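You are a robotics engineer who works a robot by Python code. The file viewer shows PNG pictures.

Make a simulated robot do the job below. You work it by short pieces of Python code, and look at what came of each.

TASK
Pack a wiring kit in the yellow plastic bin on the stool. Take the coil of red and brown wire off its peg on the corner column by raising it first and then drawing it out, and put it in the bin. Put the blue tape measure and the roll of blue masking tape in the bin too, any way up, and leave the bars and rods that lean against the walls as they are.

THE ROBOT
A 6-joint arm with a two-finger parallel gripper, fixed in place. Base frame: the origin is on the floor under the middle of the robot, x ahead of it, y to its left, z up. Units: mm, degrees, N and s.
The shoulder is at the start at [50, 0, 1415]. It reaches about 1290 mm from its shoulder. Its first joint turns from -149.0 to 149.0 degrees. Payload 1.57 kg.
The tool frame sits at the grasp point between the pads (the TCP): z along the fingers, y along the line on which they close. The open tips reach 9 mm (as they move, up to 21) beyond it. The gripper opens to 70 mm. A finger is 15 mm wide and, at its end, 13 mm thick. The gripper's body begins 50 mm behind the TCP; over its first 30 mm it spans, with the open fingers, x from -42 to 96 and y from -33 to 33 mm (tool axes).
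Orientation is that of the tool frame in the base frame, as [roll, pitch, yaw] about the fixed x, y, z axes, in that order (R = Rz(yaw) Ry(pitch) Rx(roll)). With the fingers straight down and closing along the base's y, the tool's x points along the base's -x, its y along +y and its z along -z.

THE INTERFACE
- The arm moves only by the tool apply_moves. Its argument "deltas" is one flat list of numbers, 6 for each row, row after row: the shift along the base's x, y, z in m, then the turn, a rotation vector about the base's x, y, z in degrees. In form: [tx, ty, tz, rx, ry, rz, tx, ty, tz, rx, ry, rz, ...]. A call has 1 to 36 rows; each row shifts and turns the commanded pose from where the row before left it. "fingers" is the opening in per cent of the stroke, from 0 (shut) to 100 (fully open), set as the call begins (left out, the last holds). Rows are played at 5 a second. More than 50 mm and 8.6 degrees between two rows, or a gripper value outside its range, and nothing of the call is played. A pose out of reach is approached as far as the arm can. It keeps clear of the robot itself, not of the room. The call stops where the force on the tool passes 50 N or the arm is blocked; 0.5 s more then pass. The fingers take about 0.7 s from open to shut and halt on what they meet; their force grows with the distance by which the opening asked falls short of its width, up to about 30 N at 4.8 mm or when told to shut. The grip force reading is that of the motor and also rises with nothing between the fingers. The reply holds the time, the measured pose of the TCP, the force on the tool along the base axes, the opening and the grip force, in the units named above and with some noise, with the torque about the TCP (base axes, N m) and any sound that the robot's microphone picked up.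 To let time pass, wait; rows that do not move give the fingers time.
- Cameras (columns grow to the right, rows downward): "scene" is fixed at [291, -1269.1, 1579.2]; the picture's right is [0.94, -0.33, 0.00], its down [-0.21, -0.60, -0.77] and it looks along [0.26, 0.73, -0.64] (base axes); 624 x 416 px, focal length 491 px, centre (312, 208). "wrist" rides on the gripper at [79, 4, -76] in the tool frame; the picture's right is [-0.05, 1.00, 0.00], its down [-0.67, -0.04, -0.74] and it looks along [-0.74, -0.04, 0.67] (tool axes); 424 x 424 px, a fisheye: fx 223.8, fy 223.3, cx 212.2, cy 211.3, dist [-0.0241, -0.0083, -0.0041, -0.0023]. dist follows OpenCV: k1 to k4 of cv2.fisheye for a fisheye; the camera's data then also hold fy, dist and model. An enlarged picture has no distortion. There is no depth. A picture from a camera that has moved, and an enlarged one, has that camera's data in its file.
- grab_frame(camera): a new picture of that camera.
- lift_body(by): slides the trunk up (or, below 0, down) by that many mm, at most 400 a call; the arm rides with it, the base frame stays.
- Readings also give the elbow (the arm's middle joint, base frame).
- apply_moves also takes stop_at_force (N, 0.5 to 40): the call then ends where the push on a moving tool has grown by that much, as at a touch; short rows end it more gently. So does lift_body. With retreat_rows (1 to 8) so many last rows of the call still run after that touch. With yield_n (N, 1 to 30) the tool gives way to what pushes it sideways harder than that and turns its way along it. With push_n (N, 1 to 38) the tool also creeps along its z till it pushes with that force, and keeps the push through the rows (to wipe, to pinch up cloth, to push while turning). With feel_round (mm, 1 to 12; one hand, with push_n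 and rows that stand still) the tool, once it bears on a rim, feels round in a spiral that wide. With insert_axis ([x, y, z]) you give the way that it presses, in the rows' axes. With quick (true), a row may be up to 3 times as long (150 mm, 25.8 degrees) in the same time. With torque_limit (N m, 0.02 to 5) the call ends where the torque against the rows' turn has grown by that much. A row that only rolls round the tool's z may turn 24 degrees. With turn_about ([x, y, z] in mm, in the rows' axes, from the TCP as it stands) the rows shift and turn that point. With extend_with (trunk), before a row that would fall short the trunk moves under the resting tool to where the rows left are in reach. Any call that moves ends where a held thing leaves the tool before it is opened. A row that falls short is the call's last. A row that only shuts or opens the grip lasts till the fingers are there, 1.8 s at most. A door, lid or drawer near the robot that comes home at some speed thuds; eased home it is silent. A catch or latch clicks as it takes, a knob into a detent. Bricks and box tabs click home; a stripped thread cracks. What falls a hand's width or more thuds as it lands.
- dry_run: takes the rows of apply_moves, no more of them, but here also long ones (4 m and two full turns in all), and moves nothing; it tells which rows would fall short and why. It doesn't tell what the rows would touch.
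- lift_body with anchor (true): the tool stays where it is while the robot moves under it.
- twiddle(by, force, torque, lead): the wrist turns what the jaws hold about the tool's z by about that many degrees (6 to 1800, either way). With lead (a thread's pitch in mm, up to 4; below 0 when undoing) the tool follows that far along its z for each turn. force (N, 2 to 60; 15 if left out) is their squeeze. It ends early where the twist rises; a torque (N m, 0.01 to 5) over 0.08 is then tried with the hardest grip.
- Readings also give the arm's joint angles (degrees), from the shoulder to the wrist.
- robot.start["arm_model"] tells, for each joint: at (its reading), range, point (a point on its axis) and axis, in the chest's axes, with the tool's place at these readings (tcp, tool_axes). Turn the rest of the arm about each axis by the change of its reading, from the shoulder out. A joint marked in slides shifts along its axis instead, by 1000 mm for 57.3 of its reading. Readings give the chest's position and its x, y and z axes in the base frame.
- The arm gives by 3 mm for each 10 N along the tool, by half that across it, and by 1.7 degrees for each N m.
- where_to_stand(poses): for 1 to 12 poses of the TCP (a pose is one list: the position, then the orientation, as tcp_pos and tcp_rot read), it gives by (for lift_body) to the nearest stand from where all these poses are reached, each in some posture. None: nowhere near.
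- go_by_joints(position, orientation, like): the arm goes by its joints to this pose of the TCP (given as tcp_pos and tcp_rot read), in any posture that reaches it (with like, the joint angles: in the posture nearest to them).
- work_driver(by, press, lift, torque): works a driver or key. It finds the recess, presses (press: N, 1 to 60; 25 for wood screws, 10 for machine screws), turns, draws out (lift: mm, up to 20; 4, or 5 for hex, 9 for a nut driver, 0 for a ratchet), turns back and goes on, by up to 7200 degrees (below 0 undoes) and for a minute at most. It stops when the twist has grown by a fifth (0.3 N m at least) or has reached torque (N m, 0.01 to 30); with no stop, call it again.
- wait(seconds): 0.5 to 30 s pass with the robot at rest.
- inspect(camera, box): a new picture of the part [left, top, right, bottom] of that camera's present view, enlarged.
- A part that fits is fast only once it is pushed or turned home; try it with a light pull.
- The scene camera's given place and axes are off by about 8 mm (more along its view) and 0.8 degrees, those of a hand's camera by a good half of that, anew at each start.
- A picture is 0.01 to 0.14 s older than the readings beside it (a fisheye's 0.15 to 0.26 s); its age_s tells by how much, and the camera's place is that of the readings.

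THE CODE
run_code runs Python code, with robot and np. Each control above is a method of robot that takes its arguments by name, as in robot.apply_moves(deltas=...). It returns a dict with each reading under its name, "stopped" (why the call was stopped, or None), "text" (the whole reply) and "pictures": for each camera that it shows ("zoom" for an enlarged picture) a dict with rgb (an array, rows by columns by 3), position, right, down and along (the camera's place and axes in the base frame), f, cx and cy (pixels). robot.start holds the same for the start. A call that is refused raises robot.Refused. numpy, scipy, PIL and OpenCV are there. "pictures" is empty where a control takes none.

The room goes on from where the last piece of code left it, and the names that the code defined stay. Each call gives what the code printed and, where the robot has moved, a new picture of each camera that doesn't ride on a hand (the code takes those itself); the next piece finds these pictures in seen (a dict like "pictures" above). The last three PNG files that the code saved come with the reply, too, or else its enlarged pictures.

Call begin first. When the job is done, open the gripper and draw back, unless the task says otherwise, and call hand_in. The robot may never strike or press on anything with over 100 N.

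Request:
begin()

```text
The code runs in /workdir/runs/start0.
t: 0.0
tcp_pos: [242.6, -526.7, 1229.6]
tcp_rot: [180.0, 0.0, 179.9]
ft_force: [0.2, 0.8, -0.1]
moment: [-0.03, 0.0, 0.02]
width: 69.6
grip_force: 0.1
joint angles: [70.0, 0.0, 2.3, 2.3, 0.0, -90.0, -70.0]
elbow: [206.7, -433.4, 1415.9]
trunk travel left (down, up): [-910.0, 60.0]
chest position: [-0.7, 0.1, 1415.5]
chest axes: [[1.0, 0.0, 0.0002], [0.0, 1.0, 0.0], [-0.0002, 0.0, 1.0]]
at 0 s; pictures: scene
```

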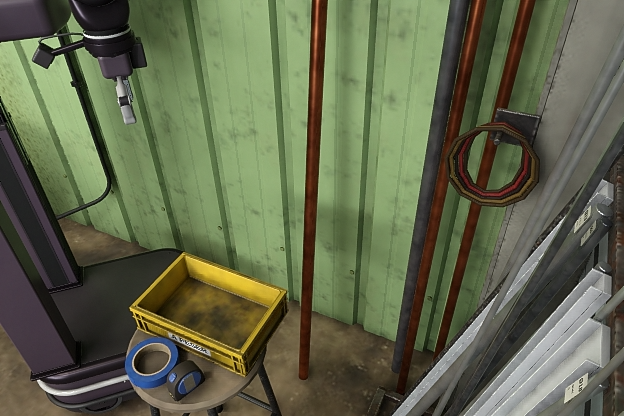

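```python
import json
s=robot.start
for k,v in s.items():
    if k not in('pictures',): print(k, v)
for k,v in s['pictures'].items():
    print(k,{a:b for a,b in v.items() if a!='rgb'})
from PIL import Image
r=robot.grab_frame(camera='wrist')
p=r['pictures']['wrist']
print({a:b for a,b in p.items() if a!='rgb'})
Image.fromarray(p['rgb']).resize((848,848),Image.LANCZOS).save('w.png')
r=robot.inspect(camera='scene',box=[420,80,570,230])
Image.fromarray(r['pictures']['zoom']['rgb']).save('z1.png')
print({a:b for a,b in r['pictures']['zoom'].items() if a!='rgb'}, r['pictures']['zoom']['rgb'].shape)
r=robot.inspect(camera='scene',box=[100,236,310,416])
Image.fromarray(r['pictures']['zoom']['rgb']).save('z2.png')
```

```text
stopped None
text t: 0.0
tcp_pos: [242.6, -526.7, 1229.6]
tcp_rot: [180.0, 0.0, 179.9]
ft_force: [0.2, 0.8, -0.1]
moment: [-0.03, 0.0, 0.02]
width: 69.6
grip_force: 0.1
joint angles: [70.0, 0.0, 2.3, 2.3, 0.0, -90.0, -70.0]
elbow: [206.7, -433.4, 1415.9]
trunk travel left (down, up): [-910.0, 60.0]
chest position: [-0.7, 0.1, 1415.5]
chest axes: [[1.0, 0.0, 0.0002], [0.0, 1.0, 0.0], [-0.0002, 0.0, 1.0]]
t 0.0
tcp_pos [242.6, -526.7, 1229.6]
tcp_rot [180.0, 0.0, 179.9]
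ft_force [0.2, 0.8, -0.1]
moment [-0.03, 0.0, 0.02]
width 69.6
grip_force 0.1
joint angles [70.0, 0.0, 2.3, 2.3, 0.0, -90.0, -70.0]
elbow [206.7, -433.4, 1415.9]
trunk travel left (down, up) [-910.0, 60.0]
chest position [-0.7, 0.1, 1415.5]
chest axes [[1.0, 0.0, 0.0002], [0.0, 1.0, 0.0], [-0.0002, 0.0, 1.0]]
arm_model {'at': [70.01, 0.01, 2.3, 2.3, -0.01, -90.0, -70.0], 'range': [[-147.0, 147.0], [0.0, 0.0], [0.0, 18.0], [0.0, 18.0], [-164.0, 164.0], [-115.0, 115.0], [-172.0, 172.0]], 'point': [[50.2, 0.0, -109.9], [50.3, 0.0, 0.1], [187.1, -376.1, 0.1], [207.7, -432.7, 0.1], [207.7, -432.7, 0.1], [241.9, -526.7, 0.1], [241.8, -526.7, -64.9]], 'axis': [[-0.0002, 0.0, -1.0], [0.0, 0.0, 0.0], [0.3419, -0.9398, 0.0], [0.3419, -0.9398, 0.0], [0.3419, -0.9398, 0.0], [-0.9398, -0.3419, 0.0003], [-0.0003, 0.0, -1.0]], 'slides': [False, False, True, True, False, False, False], 'tcp': [241.8, -526.7, -186.0], 'tool_axes': [[-1.0, 0.0001, 0.0003], [0.0001, 1.0, 0.0], [-0.0003, 0.0, -1.0]]}
scene {'position': array([  291. , -1269.1,  1579.2]), 'right': array([ 0.9423, -0.3348,  0.    ]), 'down': array([-0.2126, -0.5983, -0.7725]), 'along': array([ 0.2587,  0.7279, -0.635 ]), 'f': 491.2, 'cx': 312.0, 'cy': 208.0, 'age_s': 0.111}
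wrist {'position': array([ 161.7, -522.5, 1304.9]), 'right': array([5.430e-02, 9.985e-01, 6.000e-04]), 'down': array([ 0.6661, -0.0367,  0.745 ]), 'along': array([ 0.7439, -0.0401, -0.667 ]), 'f': 223.8, 'cx': 212.2, 'cy': 211.3, 'fy': 223.3, 'dist': array([-0.0241, -0.0083, -0.0041, -0.0023]), 'model': 'fisheye', 'age_s': 0.201}
{'position': array([ 161.7, -522.5, 1304.9]), 'right': array([5.430e-02, 9.985e-01, 6.000e-04]), 'down': array([ 0.6661, -0.0367,  0.745 ]), 'along': array([ 0.7439, -0.0401, -0.667 ]), 'f': 223.8, 'cx': 212.2, 'cy': 211.3, 'fy': 223.3, 'dist': array([-0.0241, -0.0083, -0.0041, -0.0023]), 'model': 'fisheye', 'age_s': 0.201}
{'position': array([  291. , -1269.1,  1579.2]), 'right': array([ 0.9423, -0.3348,  0.    ]), 'down': array([-0.2126, -0.5983, -0.7725]), 'along': array([ 0.2587,  0.7279, -0.635 ]), 'f': 1362.3, 'cx': -195.5, 'cy': 355.0, 'age_s': 0.111} (416, 624, 3)
at 0 s; pictures: w.png, z1.png, z2.png
```

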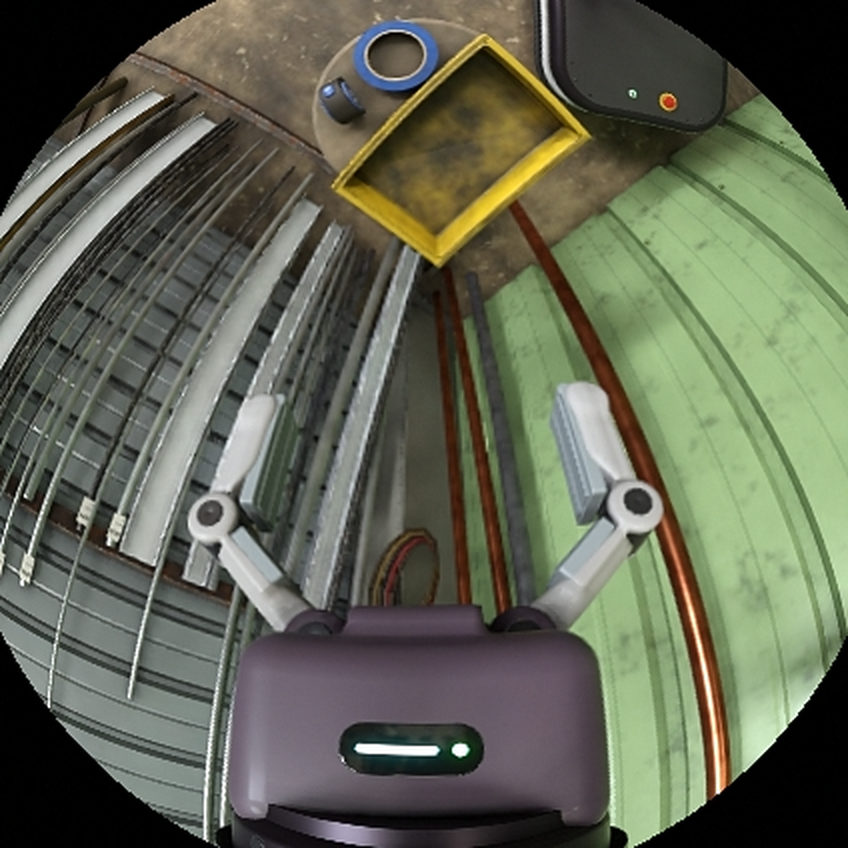

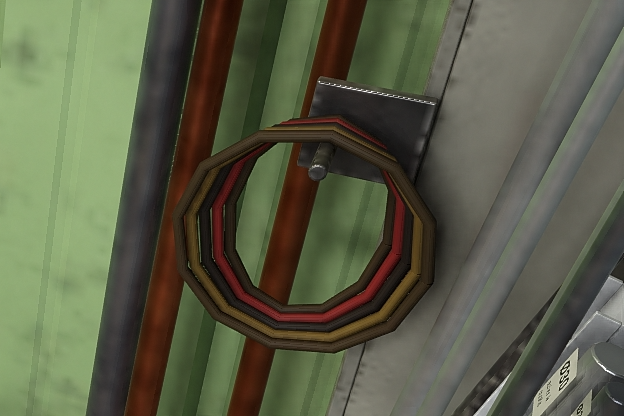

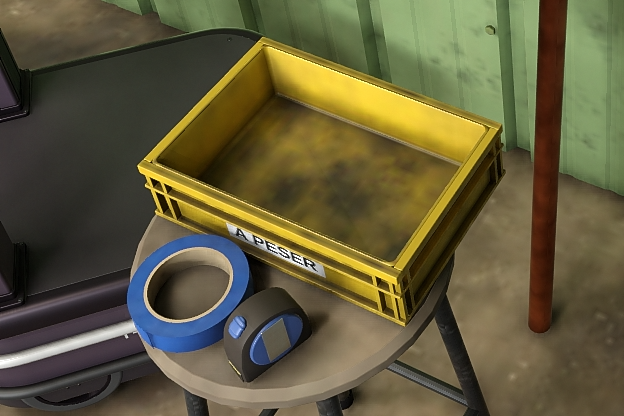

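```python
import cv2
from scipy.spatial.transform import Rotation as Rot
from PIL import ImageDraw
np.set_printoptions(precision=1,suppress=True)
def ray(p,u,v):
    if p.get('model')=='fisheye':
        K=np.array([[p['f'],0,p['cx']],[0,p['fy'],p['cy']],[0,0,1.]])
        x=(u-p['cx'])/p['f']; y=(v-p['cy'])/p['fy']
        td=np.hypot(x,y); th=td; k=p['dist']
        for i in range(30):
            th=td/(1+k[0]*th**2+k[1]*th**4+k[2]*th**6+k[3]*th**8)
        d=np.array([np.sin(th)*x/max(td,1e-9),np.sin(th)*y/max(td,1e-9),np.cos(th)])
    else:
        d=np.array([(u-p['cx'])/p['f'],(v-p['cy'])/p.get('fy',p['f']),1.])
    w=d[0]*np.array(p['right'])+d[1]*np.array(p['down'])+d[2]*np.array(p['along'])
    return np.array(p['position'],float),w/np.linalg.norm(w)
def proj(p,X):
    d=np.array(X,float)-p['position']
    x,y,z=d@p['right'],d@p['down'],d@p['along']
    if p.get('model')=='fisheye':
        r=np.hypot(x,y); th=np.arctan2(r,z); k=p['dist']
        td=th*(1+k[0]*th**2+k[1]*th**4+k[2]*th**6+k[3]*th**8)
        return np.array([p['cx']+p['f']*td*x/r,p['cy']+p['fy']*td*y/r])
    return np.array([p['cx']+p['f']*x/z,p['cy']+p.get('fy',p['f'])*y/z])
def tri(*rs):
    A=np.zeros((3,3));b=np.zeros(3)
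    for o,d in rs:
        M=np.eye(3)-np.outer(d,d);A+=M;b+=M@o
    X=np.linalg.solve(A,b)
    return X,[round(float(np.linalg.norm(np.cross(X-o,d))),1) for o,d in rs]
def onz(r,z):
    o,d=r; return o+d*(z-o[2])/d[2]
def save(p,name,s=1):
    im=Image.fromarray(p['rgb'])
    if s!=1: im=im.resize((int(im.width*s),int(im.height*s)),Image.LANCZOS)
    im.save(name)
def zoom(cam,box,name,s=1):
    p=robot.inspect(camera=cam,box=box)['pictures']['zoom']; save(p,name,s); return p
S0=robot.start['pictures']['scene']; W0=p
Z2=r['pictures']['zoom']
def wr(p,u,v): return ray(p,(u+.5)/2-.5,(v+.5)/2-.5)
for n,a,b in [('cornerFL',(138,166),(484,33)),('cornerBL',(263,38),(594,137)),('cornerBR',(503,125),(440,268)),('cornerFR',(400,275),(331,187)),('roll',(188,283),(395,55)),('tm',(262,310),(340,95))]:
    print(n,tri(ray(Z2,*a),wr(W0,*b)))
print('coil top',tri(ray(S0,498,124),wr(W0,420,530)))
print('rod foot',onz(ray(S0,304,377),0))
for uv in [(397,370),(401,392),(440,355)]: print(onz(ray(S0,*uv),0))
A=zoom('wrist',[140,0,310,140],'a.png',1.5)
B=zoom('wrist',[165,240,245,320],'b.png',1.5)
save(robot.grab_frame(camera='scene')['pictures']['scene'],'c.png',2)
print(A['rgb'].shape)
```

```text
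cornerFL (array([ 132.9, -445.4,  685.6]), [6.8, 6.8])
cornerBL (array([ 279.3, -286.4,  667.5]), [3.6, 3.6])
cornerBR (array([ 495.9, -516.4,  685.8]), [1.5, 1.5])
cornerFR (array([ 349.4, -662. ,  693.2]), [6.2, 6.2])
roll (array([ 161.6, -561.6,  635.6]), [5.4, 5.4])
tm (array([ 220.1, -636.9,  665.9]), [11.3, 11.3])
coil top (array([ 926.3, -556.1,  987.8]), [82.5, 82.5])
rod foot [ 589.4 -344.3    0. ]
[ 915.1 -430.2    0. ]
[ 888.6 -512.1    0. ]
[1094.3 -427.5    0. ]
(424, 424, 3)
at 0 s; pictures: a.png, b.png, c.png
```

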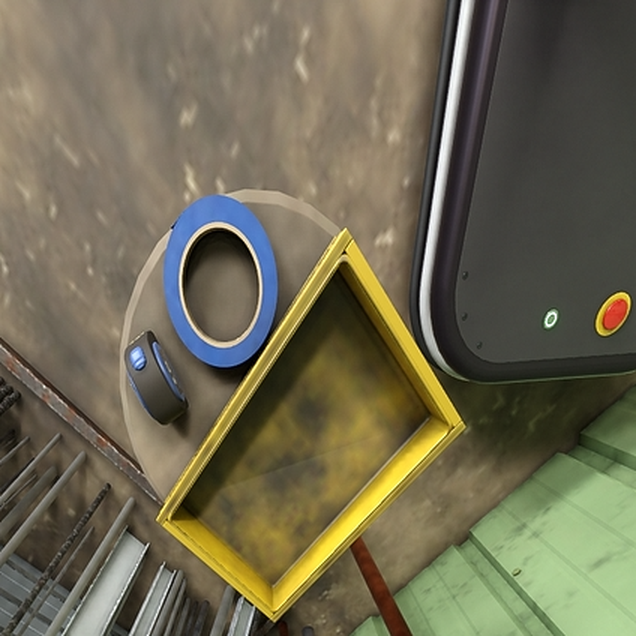

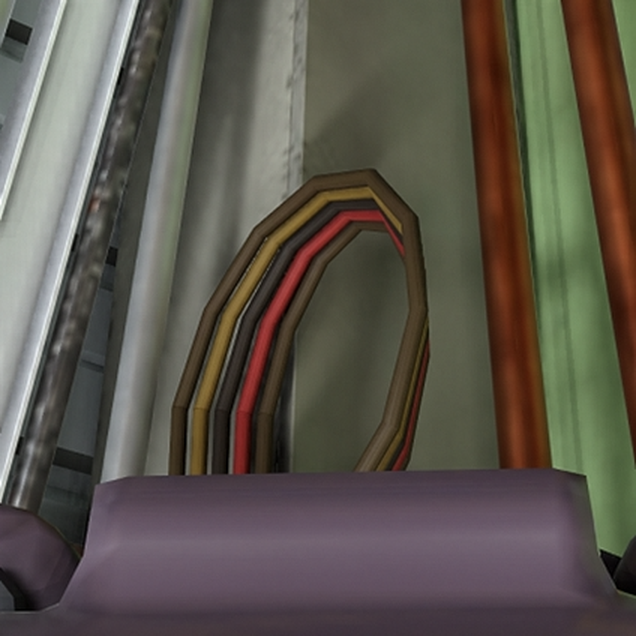

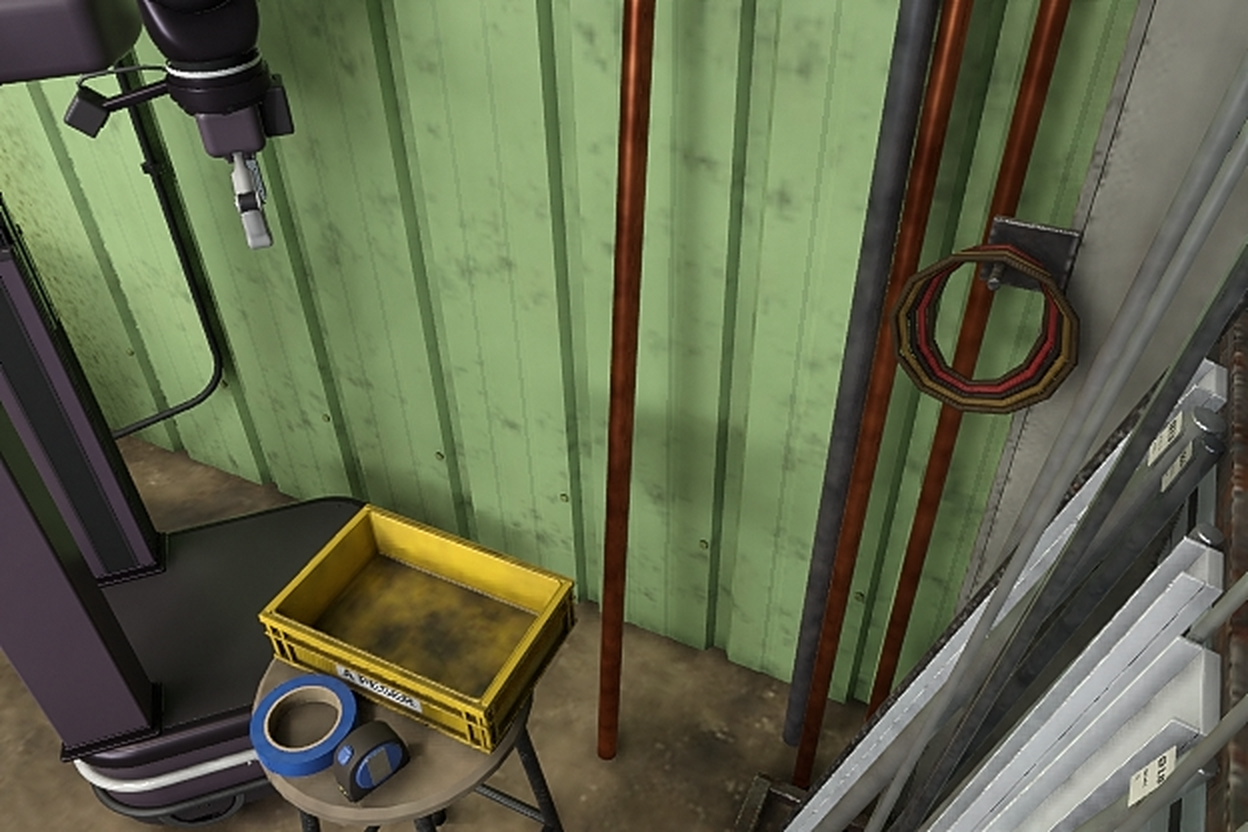

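```python
print('coil bottom',tri(ray(S0,497,206),wr(W0,420,530)))
def plane(p,a,b,f=ray):
    o,d1=f(p,*a);_,d2=f(p,*b);n=np.cross(d1,d2);return o,n/np.linalg.norm(n)
def line(pl1,pl2,zs):
    out=[]
    for z in zs:
        A=np.array([pl1[1],pl2[1],[0,0,1]]);b=np.array([pl1[1]@pl1[0],pl2[1]@pl2[0],z])
        out.append(np.linalg.solve(A,b))
    return np.array(out)
zs=[0,600,1000,1200,1400,1600]
print('rod1',line(plane(S0,(304,377),(319,0)),plane(W0,(520,210),(718,780),wr),zs))
print('grey',line(plane(S0,(397,370),(460,0)),plane(W0,(473,275),(527,600),wr),zs))
print('red2',line(plane(S0,(401,392),(479,0)),plane(W0,(449,272),(502,600),wr),zs))
print('red3',line(plane(S0,(440,350),(527,0)),plane(W0,(439,295),(465,600),wr),zs))
for uv in [(60,220),(130,243),(290,300),(360,325),(420,348)]: print('wall',onz(ray(S0,*uv),0))
print(robot.dry_run(deltas=[0,0,0,0,-45,0])['text'])
print(robot.dry_run(deltas=[0,0,0,0,-90,0])['text'])
```

```text
coil bottom (array([ 993.6, -578.3,  858.4]), [1.3, 1.3])
rod1 [[ 611.7 -285.9    0. ]
 [ 648.  -245.2  600. ]
 [ 672.2 -218.1 1000. ]
 [ 684.3 -204.5 1200. ]
 [ 696.4 -191.  1400. ]
 [ 708.5 -177.4 1600. ]]
grey [[ 941.  -393.9    0. ]
 [ 936.1 -386.8  600. ]
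 [ 932.9 -382.1 1000. ]
 [ 931.3 -379.7 1200. ]
 [ 929.6 -377.3 1400. ]
 [ 928.  -375.  1600. ]]
red2 [[ 915.7 -476.7    0. ]
 [ 932.3 -447.   600. ]
 [ 943.3 -427.2 1000. ]
 [ 948.8 -417.4 1200. ]
 [ 954.3 -407.5 1400. ]
 [ 959.8 -397.6 1600. ]]
red3 [[1008.7 -515.9    0. ]
 [1008.4 -500.6  600. ]
 [1008.1 -490.3 1000. ]
 [1008.  -485.2 1200. ]
 [1007.8 -480.1 1400. ]
 [1007.7 -475.  1600. ]]
wall [-264.3  868.4    0. ]
wall [ 49.4 583.1   0. ]
wall [648.8   8.6   0. ]
wall [ 869.7 -203.4    0. ]
wall [1039.4 -375.8    0. ]
would fall short: row 1 (row 1: the arm can't take that pose from this posture; short by 1.0 mm and 38.0 degrees; no clear posture reaches the last pose from here; with extend_with the robot looks for a place from which the rows are in reach)
would fall short: row 1 (row 1: the arm can't take that pose from this posture; short by 2.0 mm and 82.0 degrees; no clear posture reaches the last pose from here; with extend_with the robot looks for a place from which the rows are in reach)
at 0 s; pictures: scene
```

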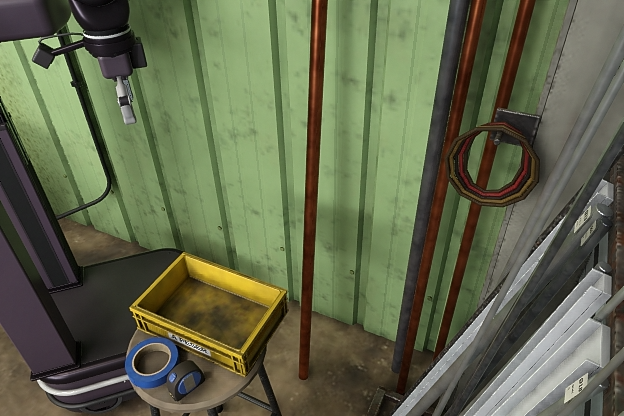

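```python
for d in ([0,0,-.03,0,0,0],[0,0,-.1,0,0,0],[0,0,.03,0,0,0],[0,0,0,0,-10,0],[0,0,0,0,-20,0],[0,0,0,0,20,0],[0,0,0,20,0,0],[0,0,0,-20,0,0],[0,0,0,0,0,45],[.2,0,0,0,0,0],[.2,0,0,0,-30,0],[.2,0,.025,0,-30,0],[0.3,0,.186,0,-90,0]):
    print(d,robot.dry_run(deltas=d)['text'])
def rpy(R): return Rot.from_matrix(R).as_euler('xyz',degrees=True)
def Rm(e): return Rot.from_euler('xyz',e,degrees=True).as_matrix()
def frame(z,x):
    z=np.array(z,float);z/=np.linalg.norm(z);x=np.array(x,float);x-=z*(x@z);x/=np.linalg.norm(x)
    return np.column_stack([x,np.cross(z,x),z])
for pos,R in [([970,-600,950],frame([1,1,0],[0,0,1])),([970,-600,950],frame([1,1,0],[0,0,-1])),([160,-560,630],frame([0,0,-1],[-1,0,0])),([310,-480,630],frame([0,0,-1],[-1,0,0]))]:
    print(robot.where_to_stand(poses=[list(map(float,pos))+rpy(R).tolist()])['text'])
```

```text
[0, 0, -0.03, 0, 0, 0] would fall short: row 1 (row 1: the arm can't take that pose from this posture; short by 30.0 mm and 0.0 degrees; no clear posture reaches the last pose from here; with extend_with the robot looks for a place from which the rows are in reach)
[0, 0, -0.1, 0, 0, 0] would fall short: row 1 (row 1: the arm can't take that pose from this posture; short by 99.0 mm and 0.0 degrees; the last pose is in reach with the trunk moved by -100.0 mm; with extend_with the robot looks for a place from which the rows are in reach)
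[0, 0, 0.03, 0, 0, 0] would fall short: row 1 (row 1: the arm can't take that pose from this posture; short by 30.0 mm and 0.0 degrees; no clear posture reaches the last pose from here; with extend_with the robot looks for a place from which the rows are in reach)
[0, 0, 0, 0, -10, 0] every row is in reach
[0, 0, 0, 0, -20, 0] would fall short: row 1 (row 1: the arm can't take that pose from this posture; short by 1.0 mm and 13.0 degrees; no clear posture reaches the last pose from here; it does with the tool turned by [0.0, 15.0, 0.0] degrees about the base axes; with extend_with the robot looks for a place from which the rows are in reach)
[0, 0, 0, 0, 20, 0] would fall short: row 1 (row 1: the arm can't take that pose from this posture; short by 1.0 mm and 13.0 degrees; no clear posture reaches the last pose from here; it does with the tool turned by [0.0, -15.0, 0.0] degrees about the base axes; with extend_with the robot looks for a place from which the rows are in reach)
[0, 0, 0, 20, 0, 0] would fall short: row 1 (row 1: the arm can't take that pose from this posture; short by 1.0 mm and 13.0 degrees; no clear posture reaches the last pose from here; it does with the tool turned by [-15.0, 0.0, 0.0] degrees about the base axes; with extend_with the robot looks for a place from which the rows are in reach)
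[0, 0, 0, -20, 0, 0] would fall short: row 1 (row 1: the arm can't take that pose from this posture; short by 1.0 mm and 13.0 degrees; no clear posture reaches the last pose from here; it does with the tool turned by [15.0, 0.0, 0.0] degrees about the base axes; with extend_with the robot looks for a place from which the rows are in reach)
[0, 0, 0, 0, 0, 45] every row is in reach
[0.2, 0, 0, 0, 0, 0] every row is in reach
[0.2, 0, 0, 0, -30, 0] would fall short: row 1 (row 1: the arm can't take that pose from this posture; short by 130.0 mm and 20.0 degrees; no clear posture reaches the last pose from here; it does with the tool turned by [0.0, 30.0, 0.0] degrees about the base axes; with extend_with the robot looks for a place from which the rows are in reach)
[0.2, 0, 0.025, 0, -30, 0] would fall short: row 1 (row 1: the arm can't take that pose from this posture; short by 190.0 mm and 28.0 degrees; another posture of the arm reaches the last pose; with extend_with the robot looks for a place from which the rows are in reach)
[0.3, 0, 0.186, 0, -90, 0] would fall short: row 1 (row 1: the arm can't take that pose from this posture; short by 351.0 mm and 89.0 degrees; another posture of the arm reaches the last pose; with extend_with the robot looks for a place from which the rows are in reach)
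solution.py:74: UserWarning: Gimbal lock detected. Setting third angle to zero since it is not possible to uniquely determine all angles.
by: None
by: None
by: -600.0
by: -600.0
at 0 s; pictures: scene
```

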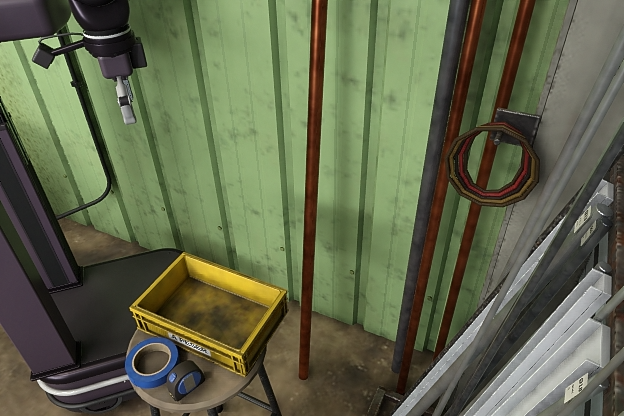

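```python
import warnings; warnings.filterwarnings('ignore')
AM=robot.start['arm_model']
def fk(q,cz):
    T=np.eye(4)
    for i in range(7):
        a=np.array(AM['axis'][i],float)
        if np.linalg.norm(a)<.5: continue
        a/=np.linalg.norm(a); d=q[i]-AM['at'][i]; M=np.eye(4)
        if AM['slides'][i]: M[:3,3]=a*d/57.2958*1000
        else:
            R=Rot.from_rotvec(a*np.radians(d)).as_matrix();pt=np.array(AM['point'][i]);M[:3,:3]=R;M[:3,3]=pt-R@pt
        T=T@M
    pos=T[:3,:3]@np.array(AM['tcp'])+T[:3,3]+np.array([-0.2,0,cz])
    return pos,T[:3,:3]@np.array(AM['tool_axes']).T
print(fk(robot.start['joint angles'],1415.5))
last=robot.start
def st(r,pr=True):
    global last
    last=r
    if pr: print('pos',r['tcp_pos'],'rot',r['tcp_rot'],'F',r['ft_force'],'M',r['moment'],'w',r['width'],'g',r['grip_force'],'q',r['joint angles'],'cz',r['chest position'][2],'stop',r['stopped'])
    return r
def cur(): return np.array(last['tcp_pos'],float),Rm(last['tcp_rot'])
def rows_from(poses,p0=None,R0=None):
    if p0 is None: p0,R0=cur()
    out=[]
    for p,R in poses:
        out+=list((p-p0)/1000)+list(Rot.from_matrix(R@R0.T).as_rotvec(degrees=True)); p0,R0=p,R
    return [float(x) for x in out]
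def lin(dp,drot=(0,0,0),step=25,rstep=5,**kw):
    dp=np.array(dp,float);drot=np.array(drot,float)
    n=int(max(1,np.ceil(np.linalg.norm(dp)/step),np.ceil(np.linalg.norm(drot)/rstep)))
    row=[float(x) for x in list(dp/n/1000)+list(drot/n)]
    return st(robot.apply_moves(deltas=row*n,**kw))
def wpic(name=None,s=2):
    robot.wait(seconds=0.5)
    p=robot.grab_frame(camera='wrist')['pictures']['wrist']
    if name: save(p,name,s)
    return p
lin([200,-30,0],stop_at_force=None) if False else lin([200,-30,0])
W1=wpic('a.png')
lin([60,-130,0])
W2=wpic('b.png')
```

```text
(array([ 241.7, -526.7, 1229.5]), array([[-1., -0., -0.],
       [-0.,  1.,  0.],
       [ 0.,  0., -1.]]))
pos [441.5, -555.1, 1228.8] rot [180.0, 0.0, 179.9] F [-0.2, -0.7, 0.6] M [-0.03, 0.02, 0.01] w 69.6 g 0.1 q [54.8, 0.0, 5.7, 5.7, 0.0, -90.0, -54.7] cz 1415.5 stop None
pos [501.6, -686.4, 1228.6] rot [179.9, 0.0, 179.9] F [0.2, 0.2, -0.3] M [0.0, 0.04, 0.0] w 69.6 g 0.0 q [56.7, 0.0, 9.8, 9.8, 0.0, -90.1, -56.7] cz 1415.5 stop None
at 5 s; pictures: scene, a.png, b.png
```

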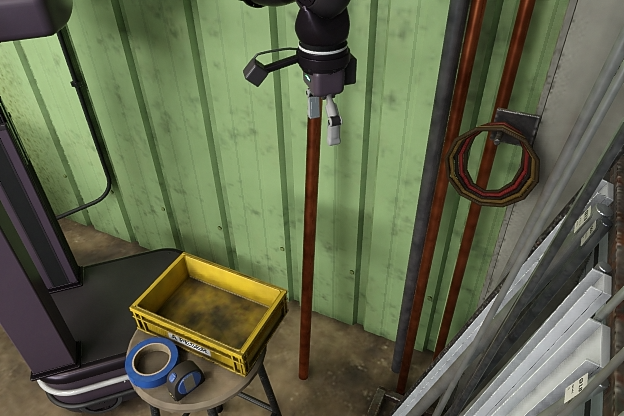

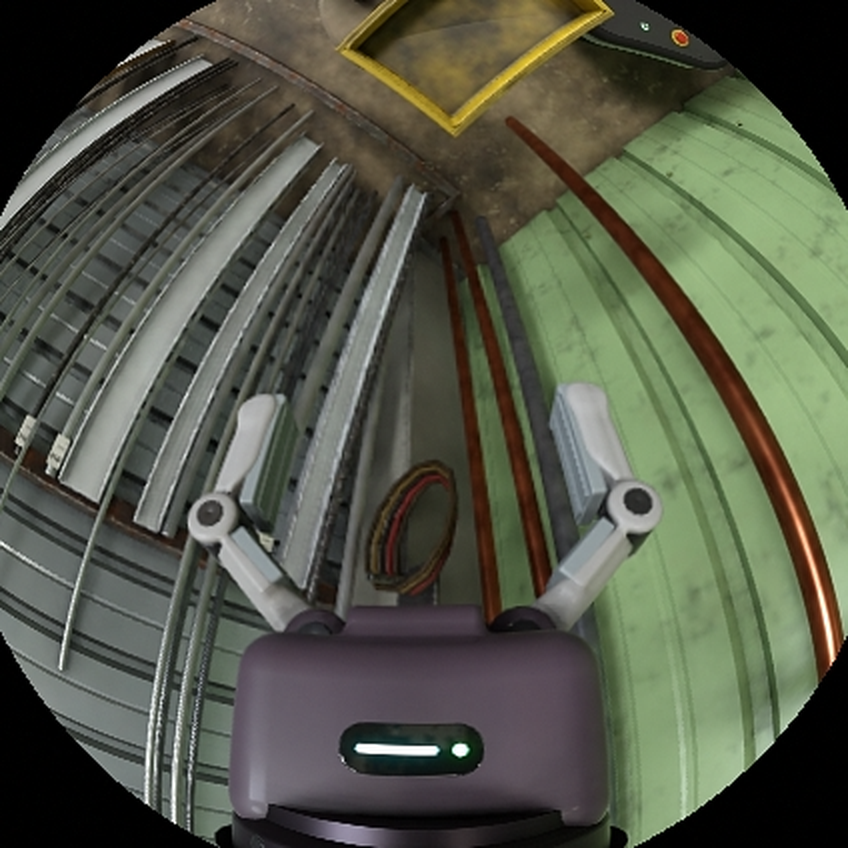

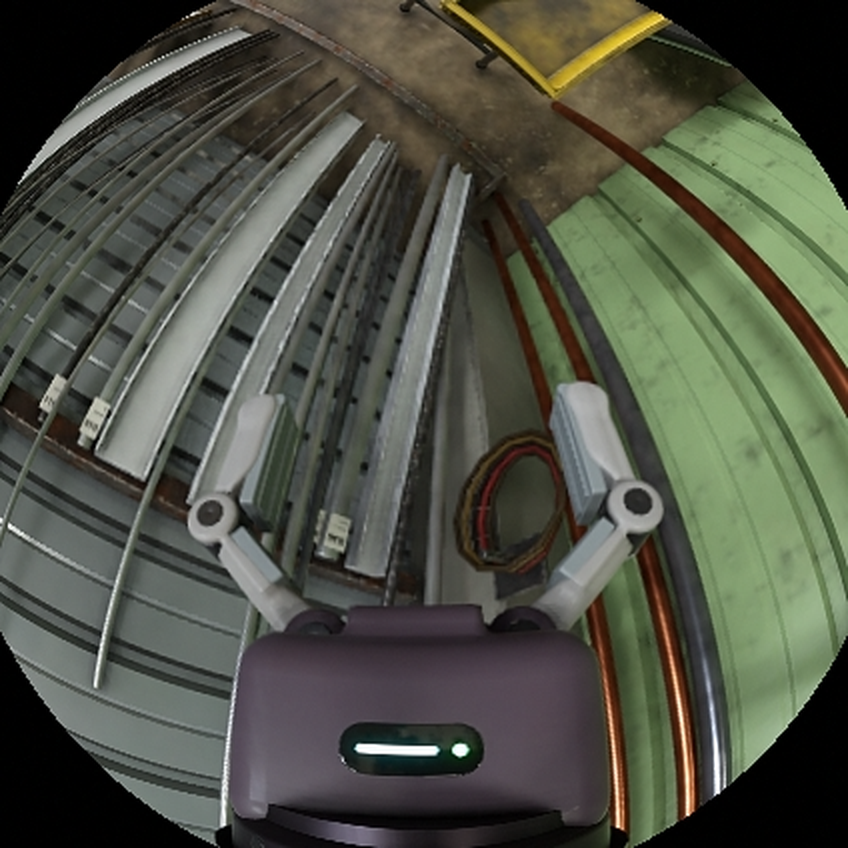

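```python
C2=zoom('wrist',[215,210,300,305],'a.png',2)
lin([160,60,0])
W3=wpic('b.png')
print(proj(W3,[993,-578,858]),proj(W3,[993,-578,1040]))
c=proj(W3,[993,-578,960])
C3=zoom('wrist',[int(c[0]-55),int(c[1]-55),int(c[0]+55),int(c[1]+55)],'c.png',2)
```

```text
pos [660.7, -626.6, 1228.6] rot [180.0, -0.1, 179.9] F [0.2, -0.3, -0.2] M [-0.01, 0.03, -0.01] w 69.6 g 0.0 q [45.7, 0.0, 11.3, 11.3, -0.1, -90.0, -45.7] cz 1415.5 stop None
[236.4 188.6] [242.4 245.1]
at 7 s; pictures: scene, a.png, b.png, c.png
```

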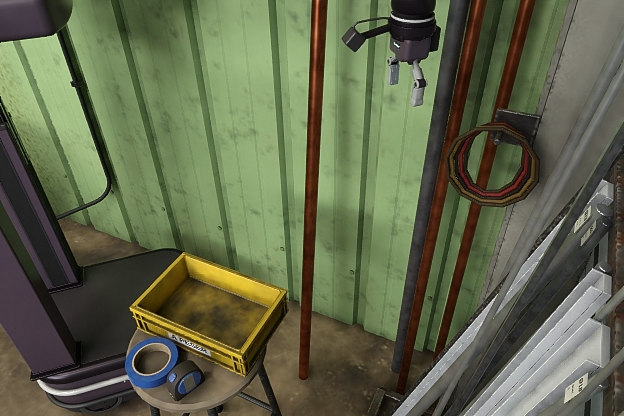

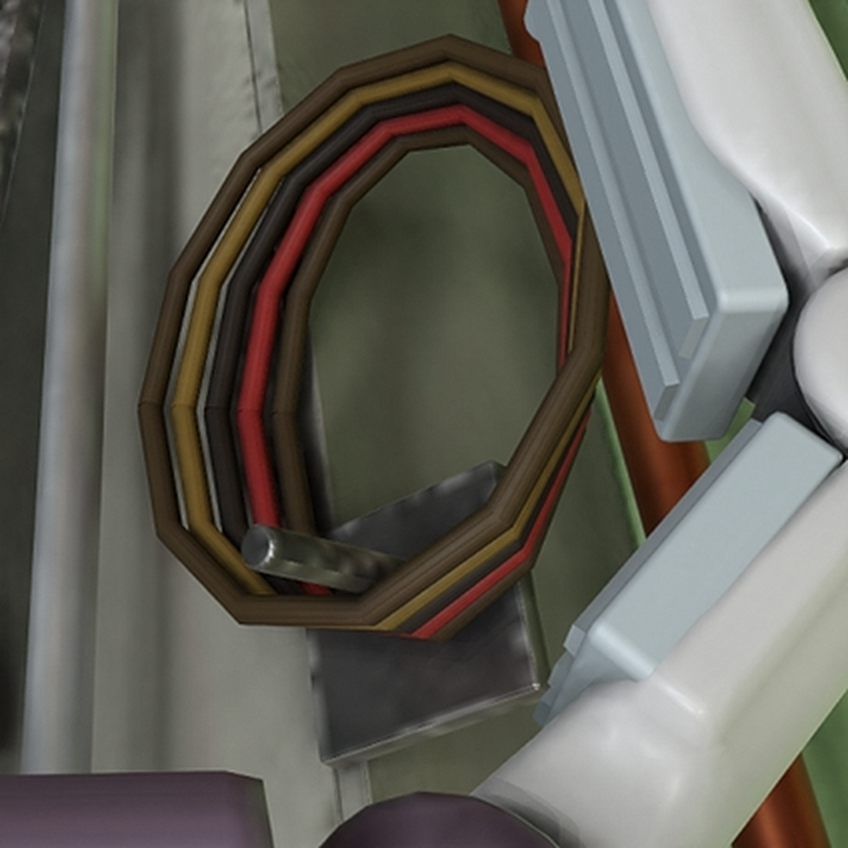

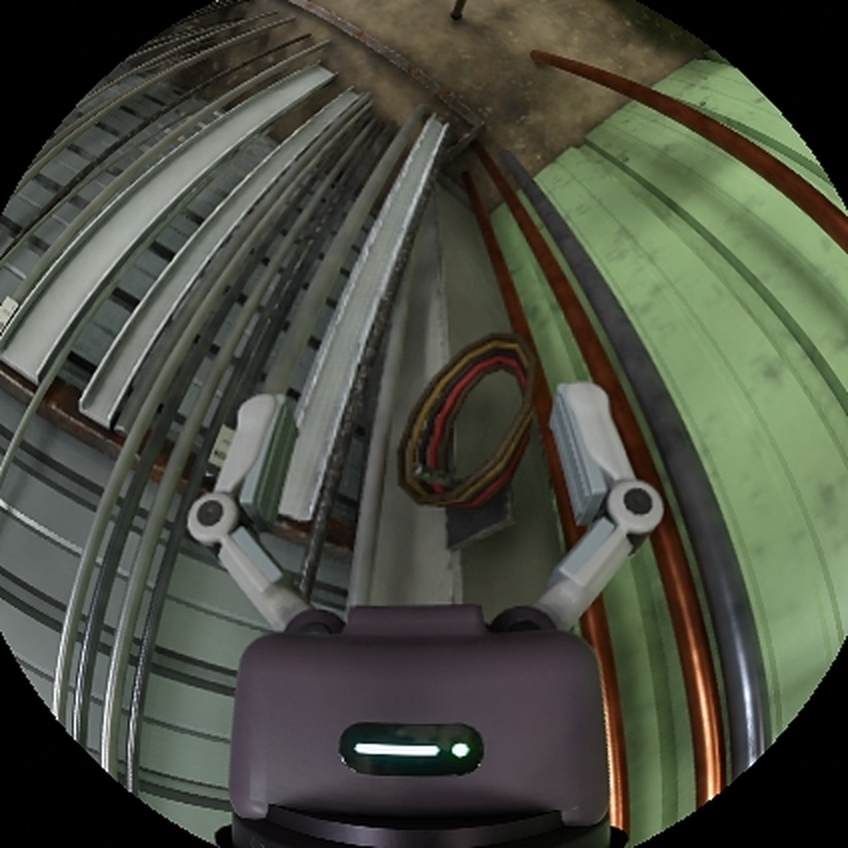

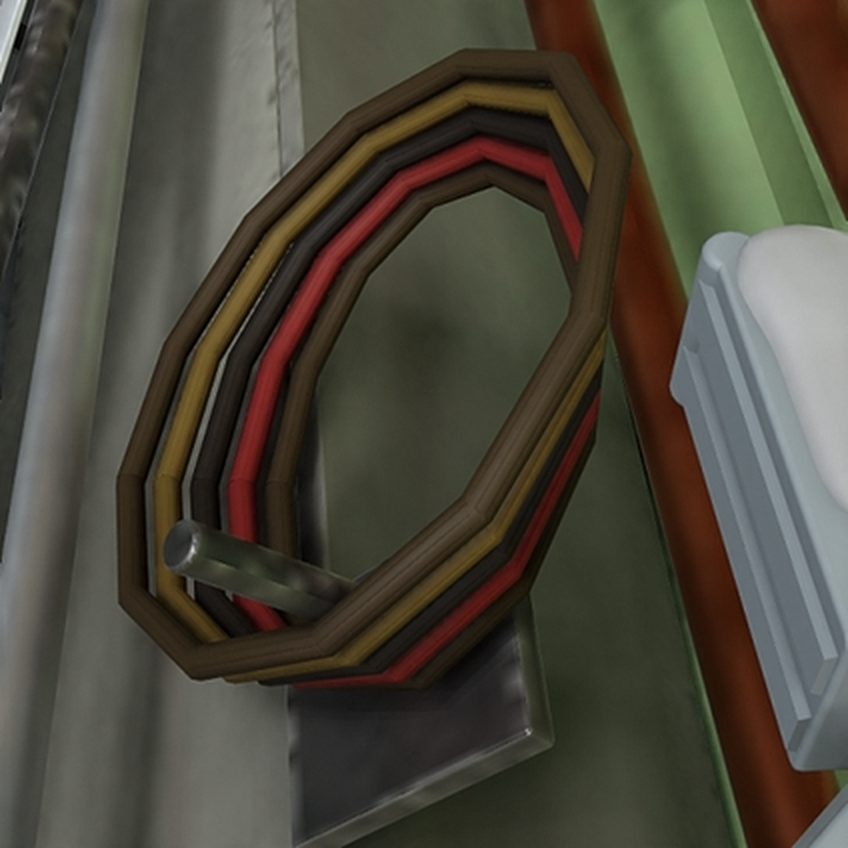

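```python
Z1=zoom('scene',[435,100,555,215],'a.png',2)
from scipy.optimize import least_squares
Z1o=dict(S0);Z1o.update(f=1362.3,cx=-195.5,cy=355.0)
print('peg tip',tri(ray(Z1o,317,173),wr(C2,258,548),wr(C3,180,546)),tri(wr(C2,258,548),wr(C3,180,546)))
print('plate TL',tri(ray(Z1o,320,80),wr(C2,538,688),wr(C3,533,735)),tri(wr(C2,538,688),wr(C3,533,735)))
print('plate TR',tri(ray(Z1o,437,103),wr(C2,326,760),wr(C3,297,845)))
v2=[(450,45),(337,78),(245,163),(180,278),(150,408),(168,530),(243,610),(365,610),(497,515),(585,360)]
v3=[(563,60),(468,60),(355,122),(255,220),(173,352),(130,475),(132,598),(197,665),(320,642),(472,510),(590,315),(615,155)]
for sh in (0,1):
    print(sh)
    for i,a in enumerate(v2): print(tri(wr(C2,*a),wr(C3,*v3[(i+sh)%12])))
```

```text
peg tip (array([ 878.3, -643.8, 1093.2]), [1.4, 3.4, 2.2]) (array([ 859. , -643.5, 1104.9]), [0.6, 0.6])
plate TL (array([ 935.3, -561.6, 1111.4]), [1.4, 2.9, 1.5]) (array([ 912. , -566. , 1122.8]), [0.6, 0.6])
plate TR (array([ 989.9, -619.1, 1112.5]), [1.2, 3.2, 2.1])
0
(array([ 885.6, -545.1,  911. ]), [13.4, 13.4])
(array([ 854.2, -585.6,  950.1]), [18.8, 18.8])
(array([ 844.6, -618.6,  988. ]), [18.8, 18.8])
(array([ 841.9, -642.5, 1027.9]), [16.9, 16.9])
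(array([ 850. , -657.4, 1063.1]), [12.7, 12.7])
(array([ 843.6, -660. , 1102.4]), [7.5, 7.5])
(array([ 840.3, -650.8, 1129.9]), [1.4, 1.4])
(array([ 822.8, -630.9, 1146.6]), [11.7, 11.7])
(array([ 810.5, -604.9, 1139.7]), [21.4, 21.4])
(array([ 872. , -562.4, 1065.2]), [24.2, 24.2])
1
(array([ 874.3, -562. ,  921.6]), [0.2, 0.2])
(array([ 909.9, -594.3,  904.9]), [0.5, 0.5])
(array([ 933.3, -627.5,  923.8]), [0.7, 0.7])
(array([ 957.5, -653.9,  957. ]), [0.8, 0.8])
(array([ 954. , -666.4, 1010.2]), [0.1, 0.1])
(array([ 949.3, -663.4, 1056.7]), [0.5, 0.5])
(array([ 924.7, -643.8, 1093.8]), [0.6, 0.6])
(array([ 892.3, -613.5, 1108.4]), [1.1, 1.1])
(array([ 861. , -580.2, 1096.3]), [0.9, 0.9])
(array([ 833.9, -554.6, 1066. ]), [0.3, 0.3])
at 7 s; pictures: a.png
```

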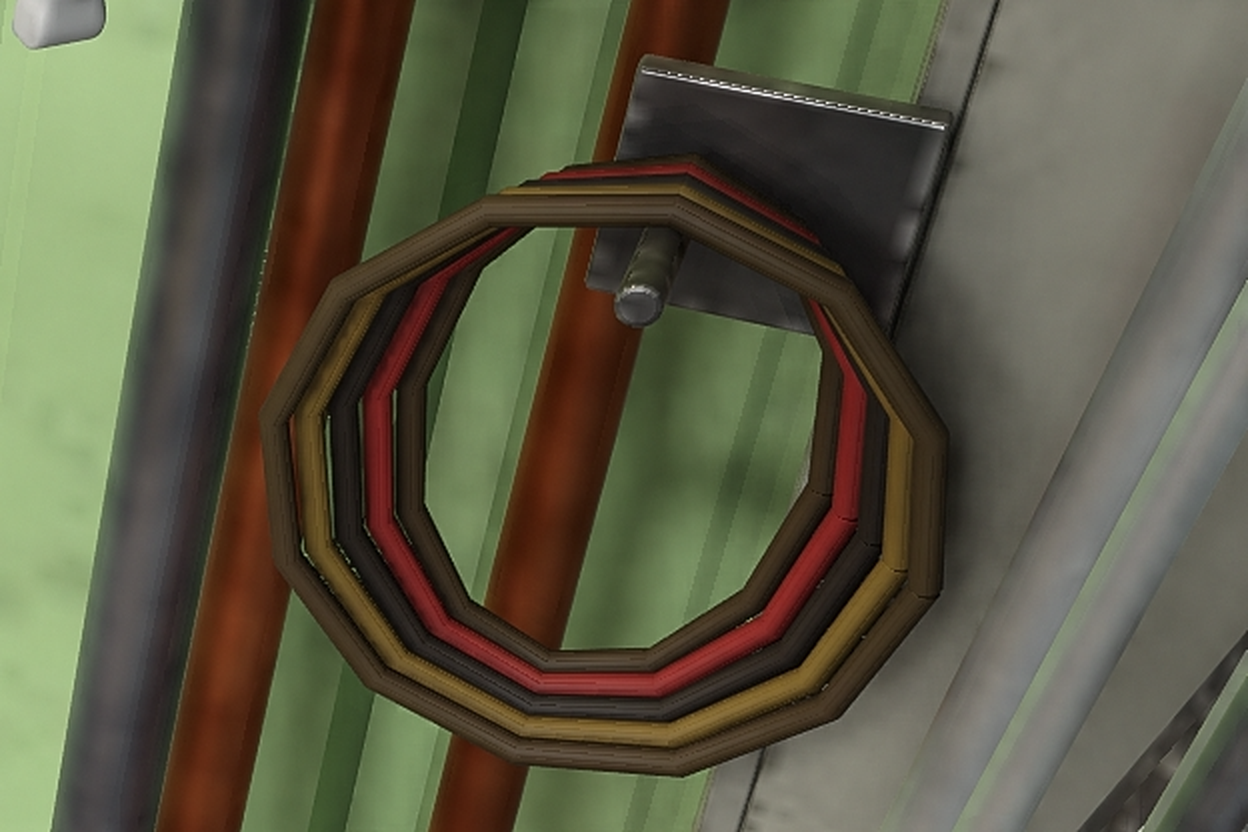

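```python
vz=[(378,680),(515,752),(682,762),(830,705),(928,590),(930,435),(835,290),(675,208),(490,208),(335,290),(275,420),(292,560)]
v3s=v3[1:]+v3[:1]
def h(uv,s=2): return ((uv[0]+.5)/s-.5,(uv[1]+.5)/s-.5)
OBS={}
for i in range(12):
    o=[('s',Z1,h(vz[i])),('w',C3,h(v3s[i]))]
    if i<10:o.append(('w',C2,h(v2[i])))
    OBS['v%d'%i]=o
OBS['peg']=[('s',Z1,h((637,305))),('w',C2,h((258,548))),('w',C3,h((180,546)))]
OBS['pTL']=[('s',Z1,h((642,71))),('w',C2,h((538,688))),('w',C3,h((533,735)))]
OBS['pTR']=[('s',Z1,h((946,127))),('w',C2,h((326,760))),('w',C3,h((297,845)))]
OBS['bFL']=[('s',Z2,(138,166)),('w',W0,h((484,33)))]
OBS['bBL']=[('s',Z2,(263,38)),('w',W0,h((594,137))),('w',W1,h((612,12)))]
OBS['bBR']=[('s',Z2,(503,125)),('w',W0,h((440,268))),('w',W1,h((456,135))),('w',W2,h((555,98)))]
OBS['bFR']=[('s',Z2,(400,275)),('w',W0,h((331,187))),('w',W1,h((338,50)))]
for k,o in OBS.items(): print(k,tri(*[ray(p,*uv) for c,p,uv in o]),tri(*[ray(p,*uv) for c,p,uv in o if c=='w'])[0] if len(o)>2 else '')
```

```text
v0 (array([ 895.6, -557.8,  901.5]), [3.4, 4.7, 2.4]) [ 874.3 -562.   921.6]
v1 (array([ 925.4, -592.6,  891. ]), [2.6, 3.5, 1.2]) [ 909.9 -594.3  904.9]
v2 (array([ 956.9, -626.7,  904.4]), [3.1, 4.6, 2.1]) [ 933.3 -627.5  923.8]
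v3 (array([ 978. , -654.4,  942. ]), [1.7, 3.0, 2.5]) [ 957.5 -653.9  957. ]
v4 (array([ 983.7, -668. ,  991.3]), [1.9, 4.1, 3.2]) [ 954.  -666.4 1010.2]
v5 (array([ 969.8, -664.4, 1045.1]), [0.7, 2.2, 2.6]) [ 949.3 -663.4 1056.7]
v6 (array([ 942.5, -643.9, 1084.5]), [0.7, 1.8, 2.4]) [ 924.7 -643.8 1093.8]
v7 (array([ 911.6, -612.2, 1098. ]), [1.0, 2.0, 2.9]) [ 892.3 -613.5 1108.4]
v8 (array([ 881.1, -576.7, 1084.2]), [1.0, 2.4, 3.0]) [ 861.  -580.2 1096.3]
v9 (array([ 857.5, -548.5, 1047.9]), [1.9, 3.3, 4.1]) [ 833.9 -554.6 1066. ]
v10 (array([ 857.5, -533.3,  990.4]), [2.6, 2.6]) 
v11 (array([ 868.7, -538.1,  938.6]), [4.7, 4.7]) 
peg (array([ 877.9, -643.8, 1093.6]), [1.2, 3.2, 2.2]) [ 859.  -643.5 1104.9]
pTL (array([ 934.7, -561.8, 1111. ]), [2.6, 3.4, 1.0]) [ 912.  -566.  1122.8]
pTR (array([ 988.5, -619.2, 1112.7]), [1.8, 3.4, 1.8]) [ 959.8 -620.5 1125.1]
bFL (array([ 132.9, -445.4,  685.6]), [6.8, 6.8]) 
bBL (array([ 273.2, -298.7,  683.8]), [9.9, 4.7, 9.4]) [ 268.1 -306.5  707.1]
bBR (array([ 486.1, -517.6,  693.3]), [10.3, 3.8, 5.1, 8.3]) [ 477.2 -518.8  714.6]
bFR (array([ 346.3, -660.9,  694.3]), [8.9, 4.0, 5.9]) [ 340.8 -659.3  701.8]
at 7 s; pictures: none, as the robot has not moved
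```

```python
def corr(p,x):
    q=dict(p);B=np.column_stack([p['right'],p['down'],p['along']]).astype(float)
    U,_,Vt=np.linalg.svd(B);B=U@Vt
    q['position']=np.array(p['position'],float)+B@x[:3]
    B=B@Rot.from_rotvec(np.radians(x[3:6])).as_matrix()
    q['right'],q['down'],q['along']=B.T
    return q
CAL={'s':np.zeros(6),'w':np.zeros(6)}
def ba(OBS,pr=True):
    keys=list(OBS)
    X0=np.concatenate([tri(*[ray(p,*uv) for c,p,uv in OBS[k]])[0] for k in keys])
    def res(x):
        cal={'s':x[:6],'w':x[6:12]};out=list(x[:6]/[6,6,10,.6,.6,.6])+list(x[6:12]/[3.5,3.5,5,.4,.4,.4])
        cache={}
        for i,k in enumerate(keys):
            for c,p,uv in OBS[k]:
                if id(p) not in cache: cache[id(p)]=corr(p,cal[c])
                sig=max(1.0,p['f']*0.0015)
                out+=list((proj(cache[id(p)],x[12+3*i:15+3*i])-uv)/sig)
        return np.array(out)
    s=least_squares(res,np.r_[np.zeros(12),X0],loss='soft_l1',x_scale='jac')
    CAL['s'],CAL['w']=s.x[:6],s.x[6:12]
    P={k:s.x[12+3*i:15+3*i] for i,k in enumerate(keys)}
    if pr:
        print('cal',np.round(s.x[:12],2).tolist(),'rms',np.sqrt(np.mean(s.fun**2)))
        for k in keys: print(k,P[k],tri(*[ray(corr(p,CAL[c]),*uv) for c,p,uv in OBS[k]])[1])
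    return P
P=ba(OBS)
V=np.array([P['v%d'%i] for i in range(12)]);c=V.mean(0);u,s_,vt=np.linalg.svd(V-c);print(c,vt[2].round(3).tolist(),np.linalg.norm(V-c,axis=1),(V-c)@vt[2])
```

```text
cal [-3.44, -1.36, -0.97, 0.4, -0.45, 0.22, -0.49, 0.3, 2.18, -0.19, -0.19, 0.17] rms 0.5559528548972578
v0 [ 876.6 -564.6  922.8] [0.3, 0.3, 0.3]
v1 [ 907.6 -596.9  910.4] [0.9, 1.4, 1.3]
v2 [ 937.3 -629.8  923. ] [0.1, 1.2, 1.1]
v3 [ 958.6 -656.6  958.7] [0.4, 0.6, 0.2]
v4 [ 964.2 -669.5 1005.6] [0.6, 1.4, 0.9]
v5 [ 951.3 -666.1 1057.3] [0.0, 0.1, 0.1]
v6 [ 924.7 -646.3 1095.4] [0.4, 0.2, 0.5]
v7 [ 893.3 -616.2 1109.6] [0.5, 0.6, 0.8]
v8 [ 862.1 -582.9 1097.5] [0.6, 0.5, 0.7]
v9 [ 837.8 -556.3 1064.8] [1.1, 0.8, 1.2]
v10 [ 838.6 -541.4 1011.3] [0.5, 0.5]
v11 [ 850.  -545.   959.6] [0.7, 0.7]
peg [ 861.7 -645.8 1104.7] [0.2, 0.2, 0.2]
pTL [ 913.6 -568.7 1123.4] [0.4, 0.3, 0.3]
pTR [ 968.1 -623.  1123.1] [0.2, 0.5, 0.6]
bFL [ 131.6 -450.3  711.1] [0.2, 0.2]
bBL [ 272.  -308.5  709. ] [0.9, 3.6, 3.8]
bBR [ 482.3 -520.2  711. ] [0.8, 2.0, 1.2, 1.9]
bFR [ 344.1 -657.6  710.9] [1.4, 3.4, 2.2]
[ 900.2 -606.  1009.7] [0.708, 0.695, 0.125] [ 99.1  99.9  97.3  92.6  90.3  92.2  97.8 100.6  98.5  96.9  89.2  93.5] [ 1.2 -0.9 -1.2 -0.3  0.6  0.4  0.1  0.5  0.1 -2.8  1.5  0.6]
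at 7 s; pictures: none, as the robot has not moved
```

```python
def cray(p,uv,s=2):
    c='s' if np.allclose(p['position'],S0['position'],atol=1) else 'w'
    return ray(corr(p,CAL[c]),*h(uv,s))
def cproj(p,X,s=2):
    c='s' if np.allclose(p['position'],S0['position'],atol=1) else 'w'
    return (proj(corr(p,CAL[c]),X)+.5)*s-.5
n0=vt[2]*np.sign(vt[2][0]); c0=V.mean(0)
e1=np.cross([0,0,1],n0);e1/=np.linalg.norm(e1); e2=np.cross(n0,e1)
print(n0,e1,e2)
def loc(X): d=X-c0; return np.array([d@e1,d@e2,d@n0])
print([loc(v) for v in V])
rings={'y':([(895,570),(805,680),(672,735),(528,728),(400,660),(320,550)],[(183,407),(207,285),(268,173),(355,95),(452,72),(537,105)],[(167,478),(205,355),(277,238),(373,143),(470,95),(555,100)]),
'k':([(868,545),(790,655),(665,708),(535,705),(420,640)],[(217,408),(235,288),(290,183),(372,110),(457,95)],[(205,482),(237,358),(300,250),(388,162),(475,123)]),
'r':([(845,518),(770,628),(658,685),(540,682),(440,625),(380,520)],[(250,410),(267,290),(315,192),(385,127),(462,115),(528,155)],[(242,483),(268,365),(325,262),(405,183),(483,150),(552,165)]),
'b':([(820,493),(745,605),(652,660),(545,660),(462,610),(412,515)],[(287,412),(297,295),(335,208),(402,143),(470,137),(533,185)],[(280,485),(303,372),(355,268),(422,200),(492,177),(548,200)])}
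RP={}
for k,(a,b,c_) in rings.items():
    print(k);RP[k]=[]
    for i in range(len(a)):
        X,e=tri(cray(Z1,a[i]),cray(C2,b[i]),cray(C3,c_[i]));print(X,loc(X),e);RP[k].append(X)
print('peg',loc(P['peg']),loc(P['pTL']),loc(P['pTR']))
Z3=zoom('scene',[120,245,300,385],'a.png',2)
```

```text
[0.7 0.7 0.1] [-0.7  0.7  0. ] [-0.1 -0.1  1. ]
[array([ 46. , -87.8,   1.2]), array([  1.2, -99.9,  -0.9]), array([-43.1, -87.2,  -1.2]), array([-77. , -51.3,  -0.3]), array([-90.2,  -4.1,   0.6]), array([-78.7,  47.9,   0.4]), array([-45.9,  86.4,   0.1]), array([ -2.5, 100.6,   0.5]), array([43.1, 88.5,  0.1]), array([79.2, 55.9, -2.8]), array([89.2,  1.5,  1.5]), array([ 78.7, -50.5,   0.6])]
y
[ 963.6 -658.3 1006.2] [-81.8  -4.5   8.1] [0.8, 0.8, 0.1]
[ 957.  -646.8  961.8] [-69.  -49.    5.8] [1.3, 0.8, 0.6]
[ 939.  -622.6  927.8] [-39.1 -83.2   5.7] [0.7, 0.5, 1.0]
[ 913.6 -591.5  913.7] [  0.9 -97.6   7.6] [0.3, 0.8, 0.7]
[ 883.9 -564.   928.5] [ 41.3 -82.8   7.5] [1.0, 0.2, 0.9]
[ 859.7 -546.5  963. ] [ 70.8 -47.9   6.8] [0.4, 0.1, 0.6]
k
[ 963.8 -646.8 1007.2] [-73.7  -4.6  16.4] [1.2, 0.5, 0.7]
[ 958.9 -636.7  962.5] [-63.1 -49.3  14.2] [0.6, 0.6, 0.4]
[ 940.8 -615.1  931.8] [-35.  -80.1  12.6] [0.6, 0.7, 1.1]
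[ 918.7 -586.2  917.2] [  1.2 -95.2  15.2] [0.2, 0.6, 0.6]
[ 890.9 -562.4  933. ] [ 37.6 -79.   14.1] [0.8, 0.1, 0.9]
r
[ 964.1 -635.6 1008.4] [-65.9  -4.4  24.5] [0.6, 0.3, 0.3]
[ 959.4 -626.2  964.4] [-55.9 -48.4  22.2] [0.5, 0.6, 1.0]
[ 944.1 -606.7  933.8] [-31.3 -79.1  21. ] [0.9, 0.7, 1.5]
[ 923.1 -581.3  921.6] [  1.5 -91.6  22.3] [0.5, 0.8, 1.1]
[ 899.5 -559.8  934.9] [ 33.4 -78.1  22.2] [1.1, 0.1, 1.1]
[ 878.3 -546.7  968.8] [ 57.5 -43.8  20.6] [0.5, 0.8, 0.5]
b
[ 964.5 -623.7 1009.2] [-57.7  -4.7  33.2] [0.7, 0.8, 0.7]
[ 959.3 -615.6  966.7] [-48.2 -47.1  29.7] [1.8, 0.2, 2.0]
[ 946.5 -598.7  937.2] [-27.2 -76.7  28.7] [0.9, 1.5, 1.1]
[ 927.8 -575.8  925.1] [  2.2 -89.1  29.9] [0.5, 0.4, 0.9]
[ 909.3 -556.4  936.3] [ 29.  -78.   31.7] [1.4, 0.5, 1.0]
[ 891.1 -545.3  969. ] [ 49.6 -44.9  30.6] [1.5, 2.0, 0.7]
peg [ -1.5 101.3 -43. ] [ 17.2 108.3  49.7] [-59.8 107.9  50.4]
at 7 s; pictures: a.png
```

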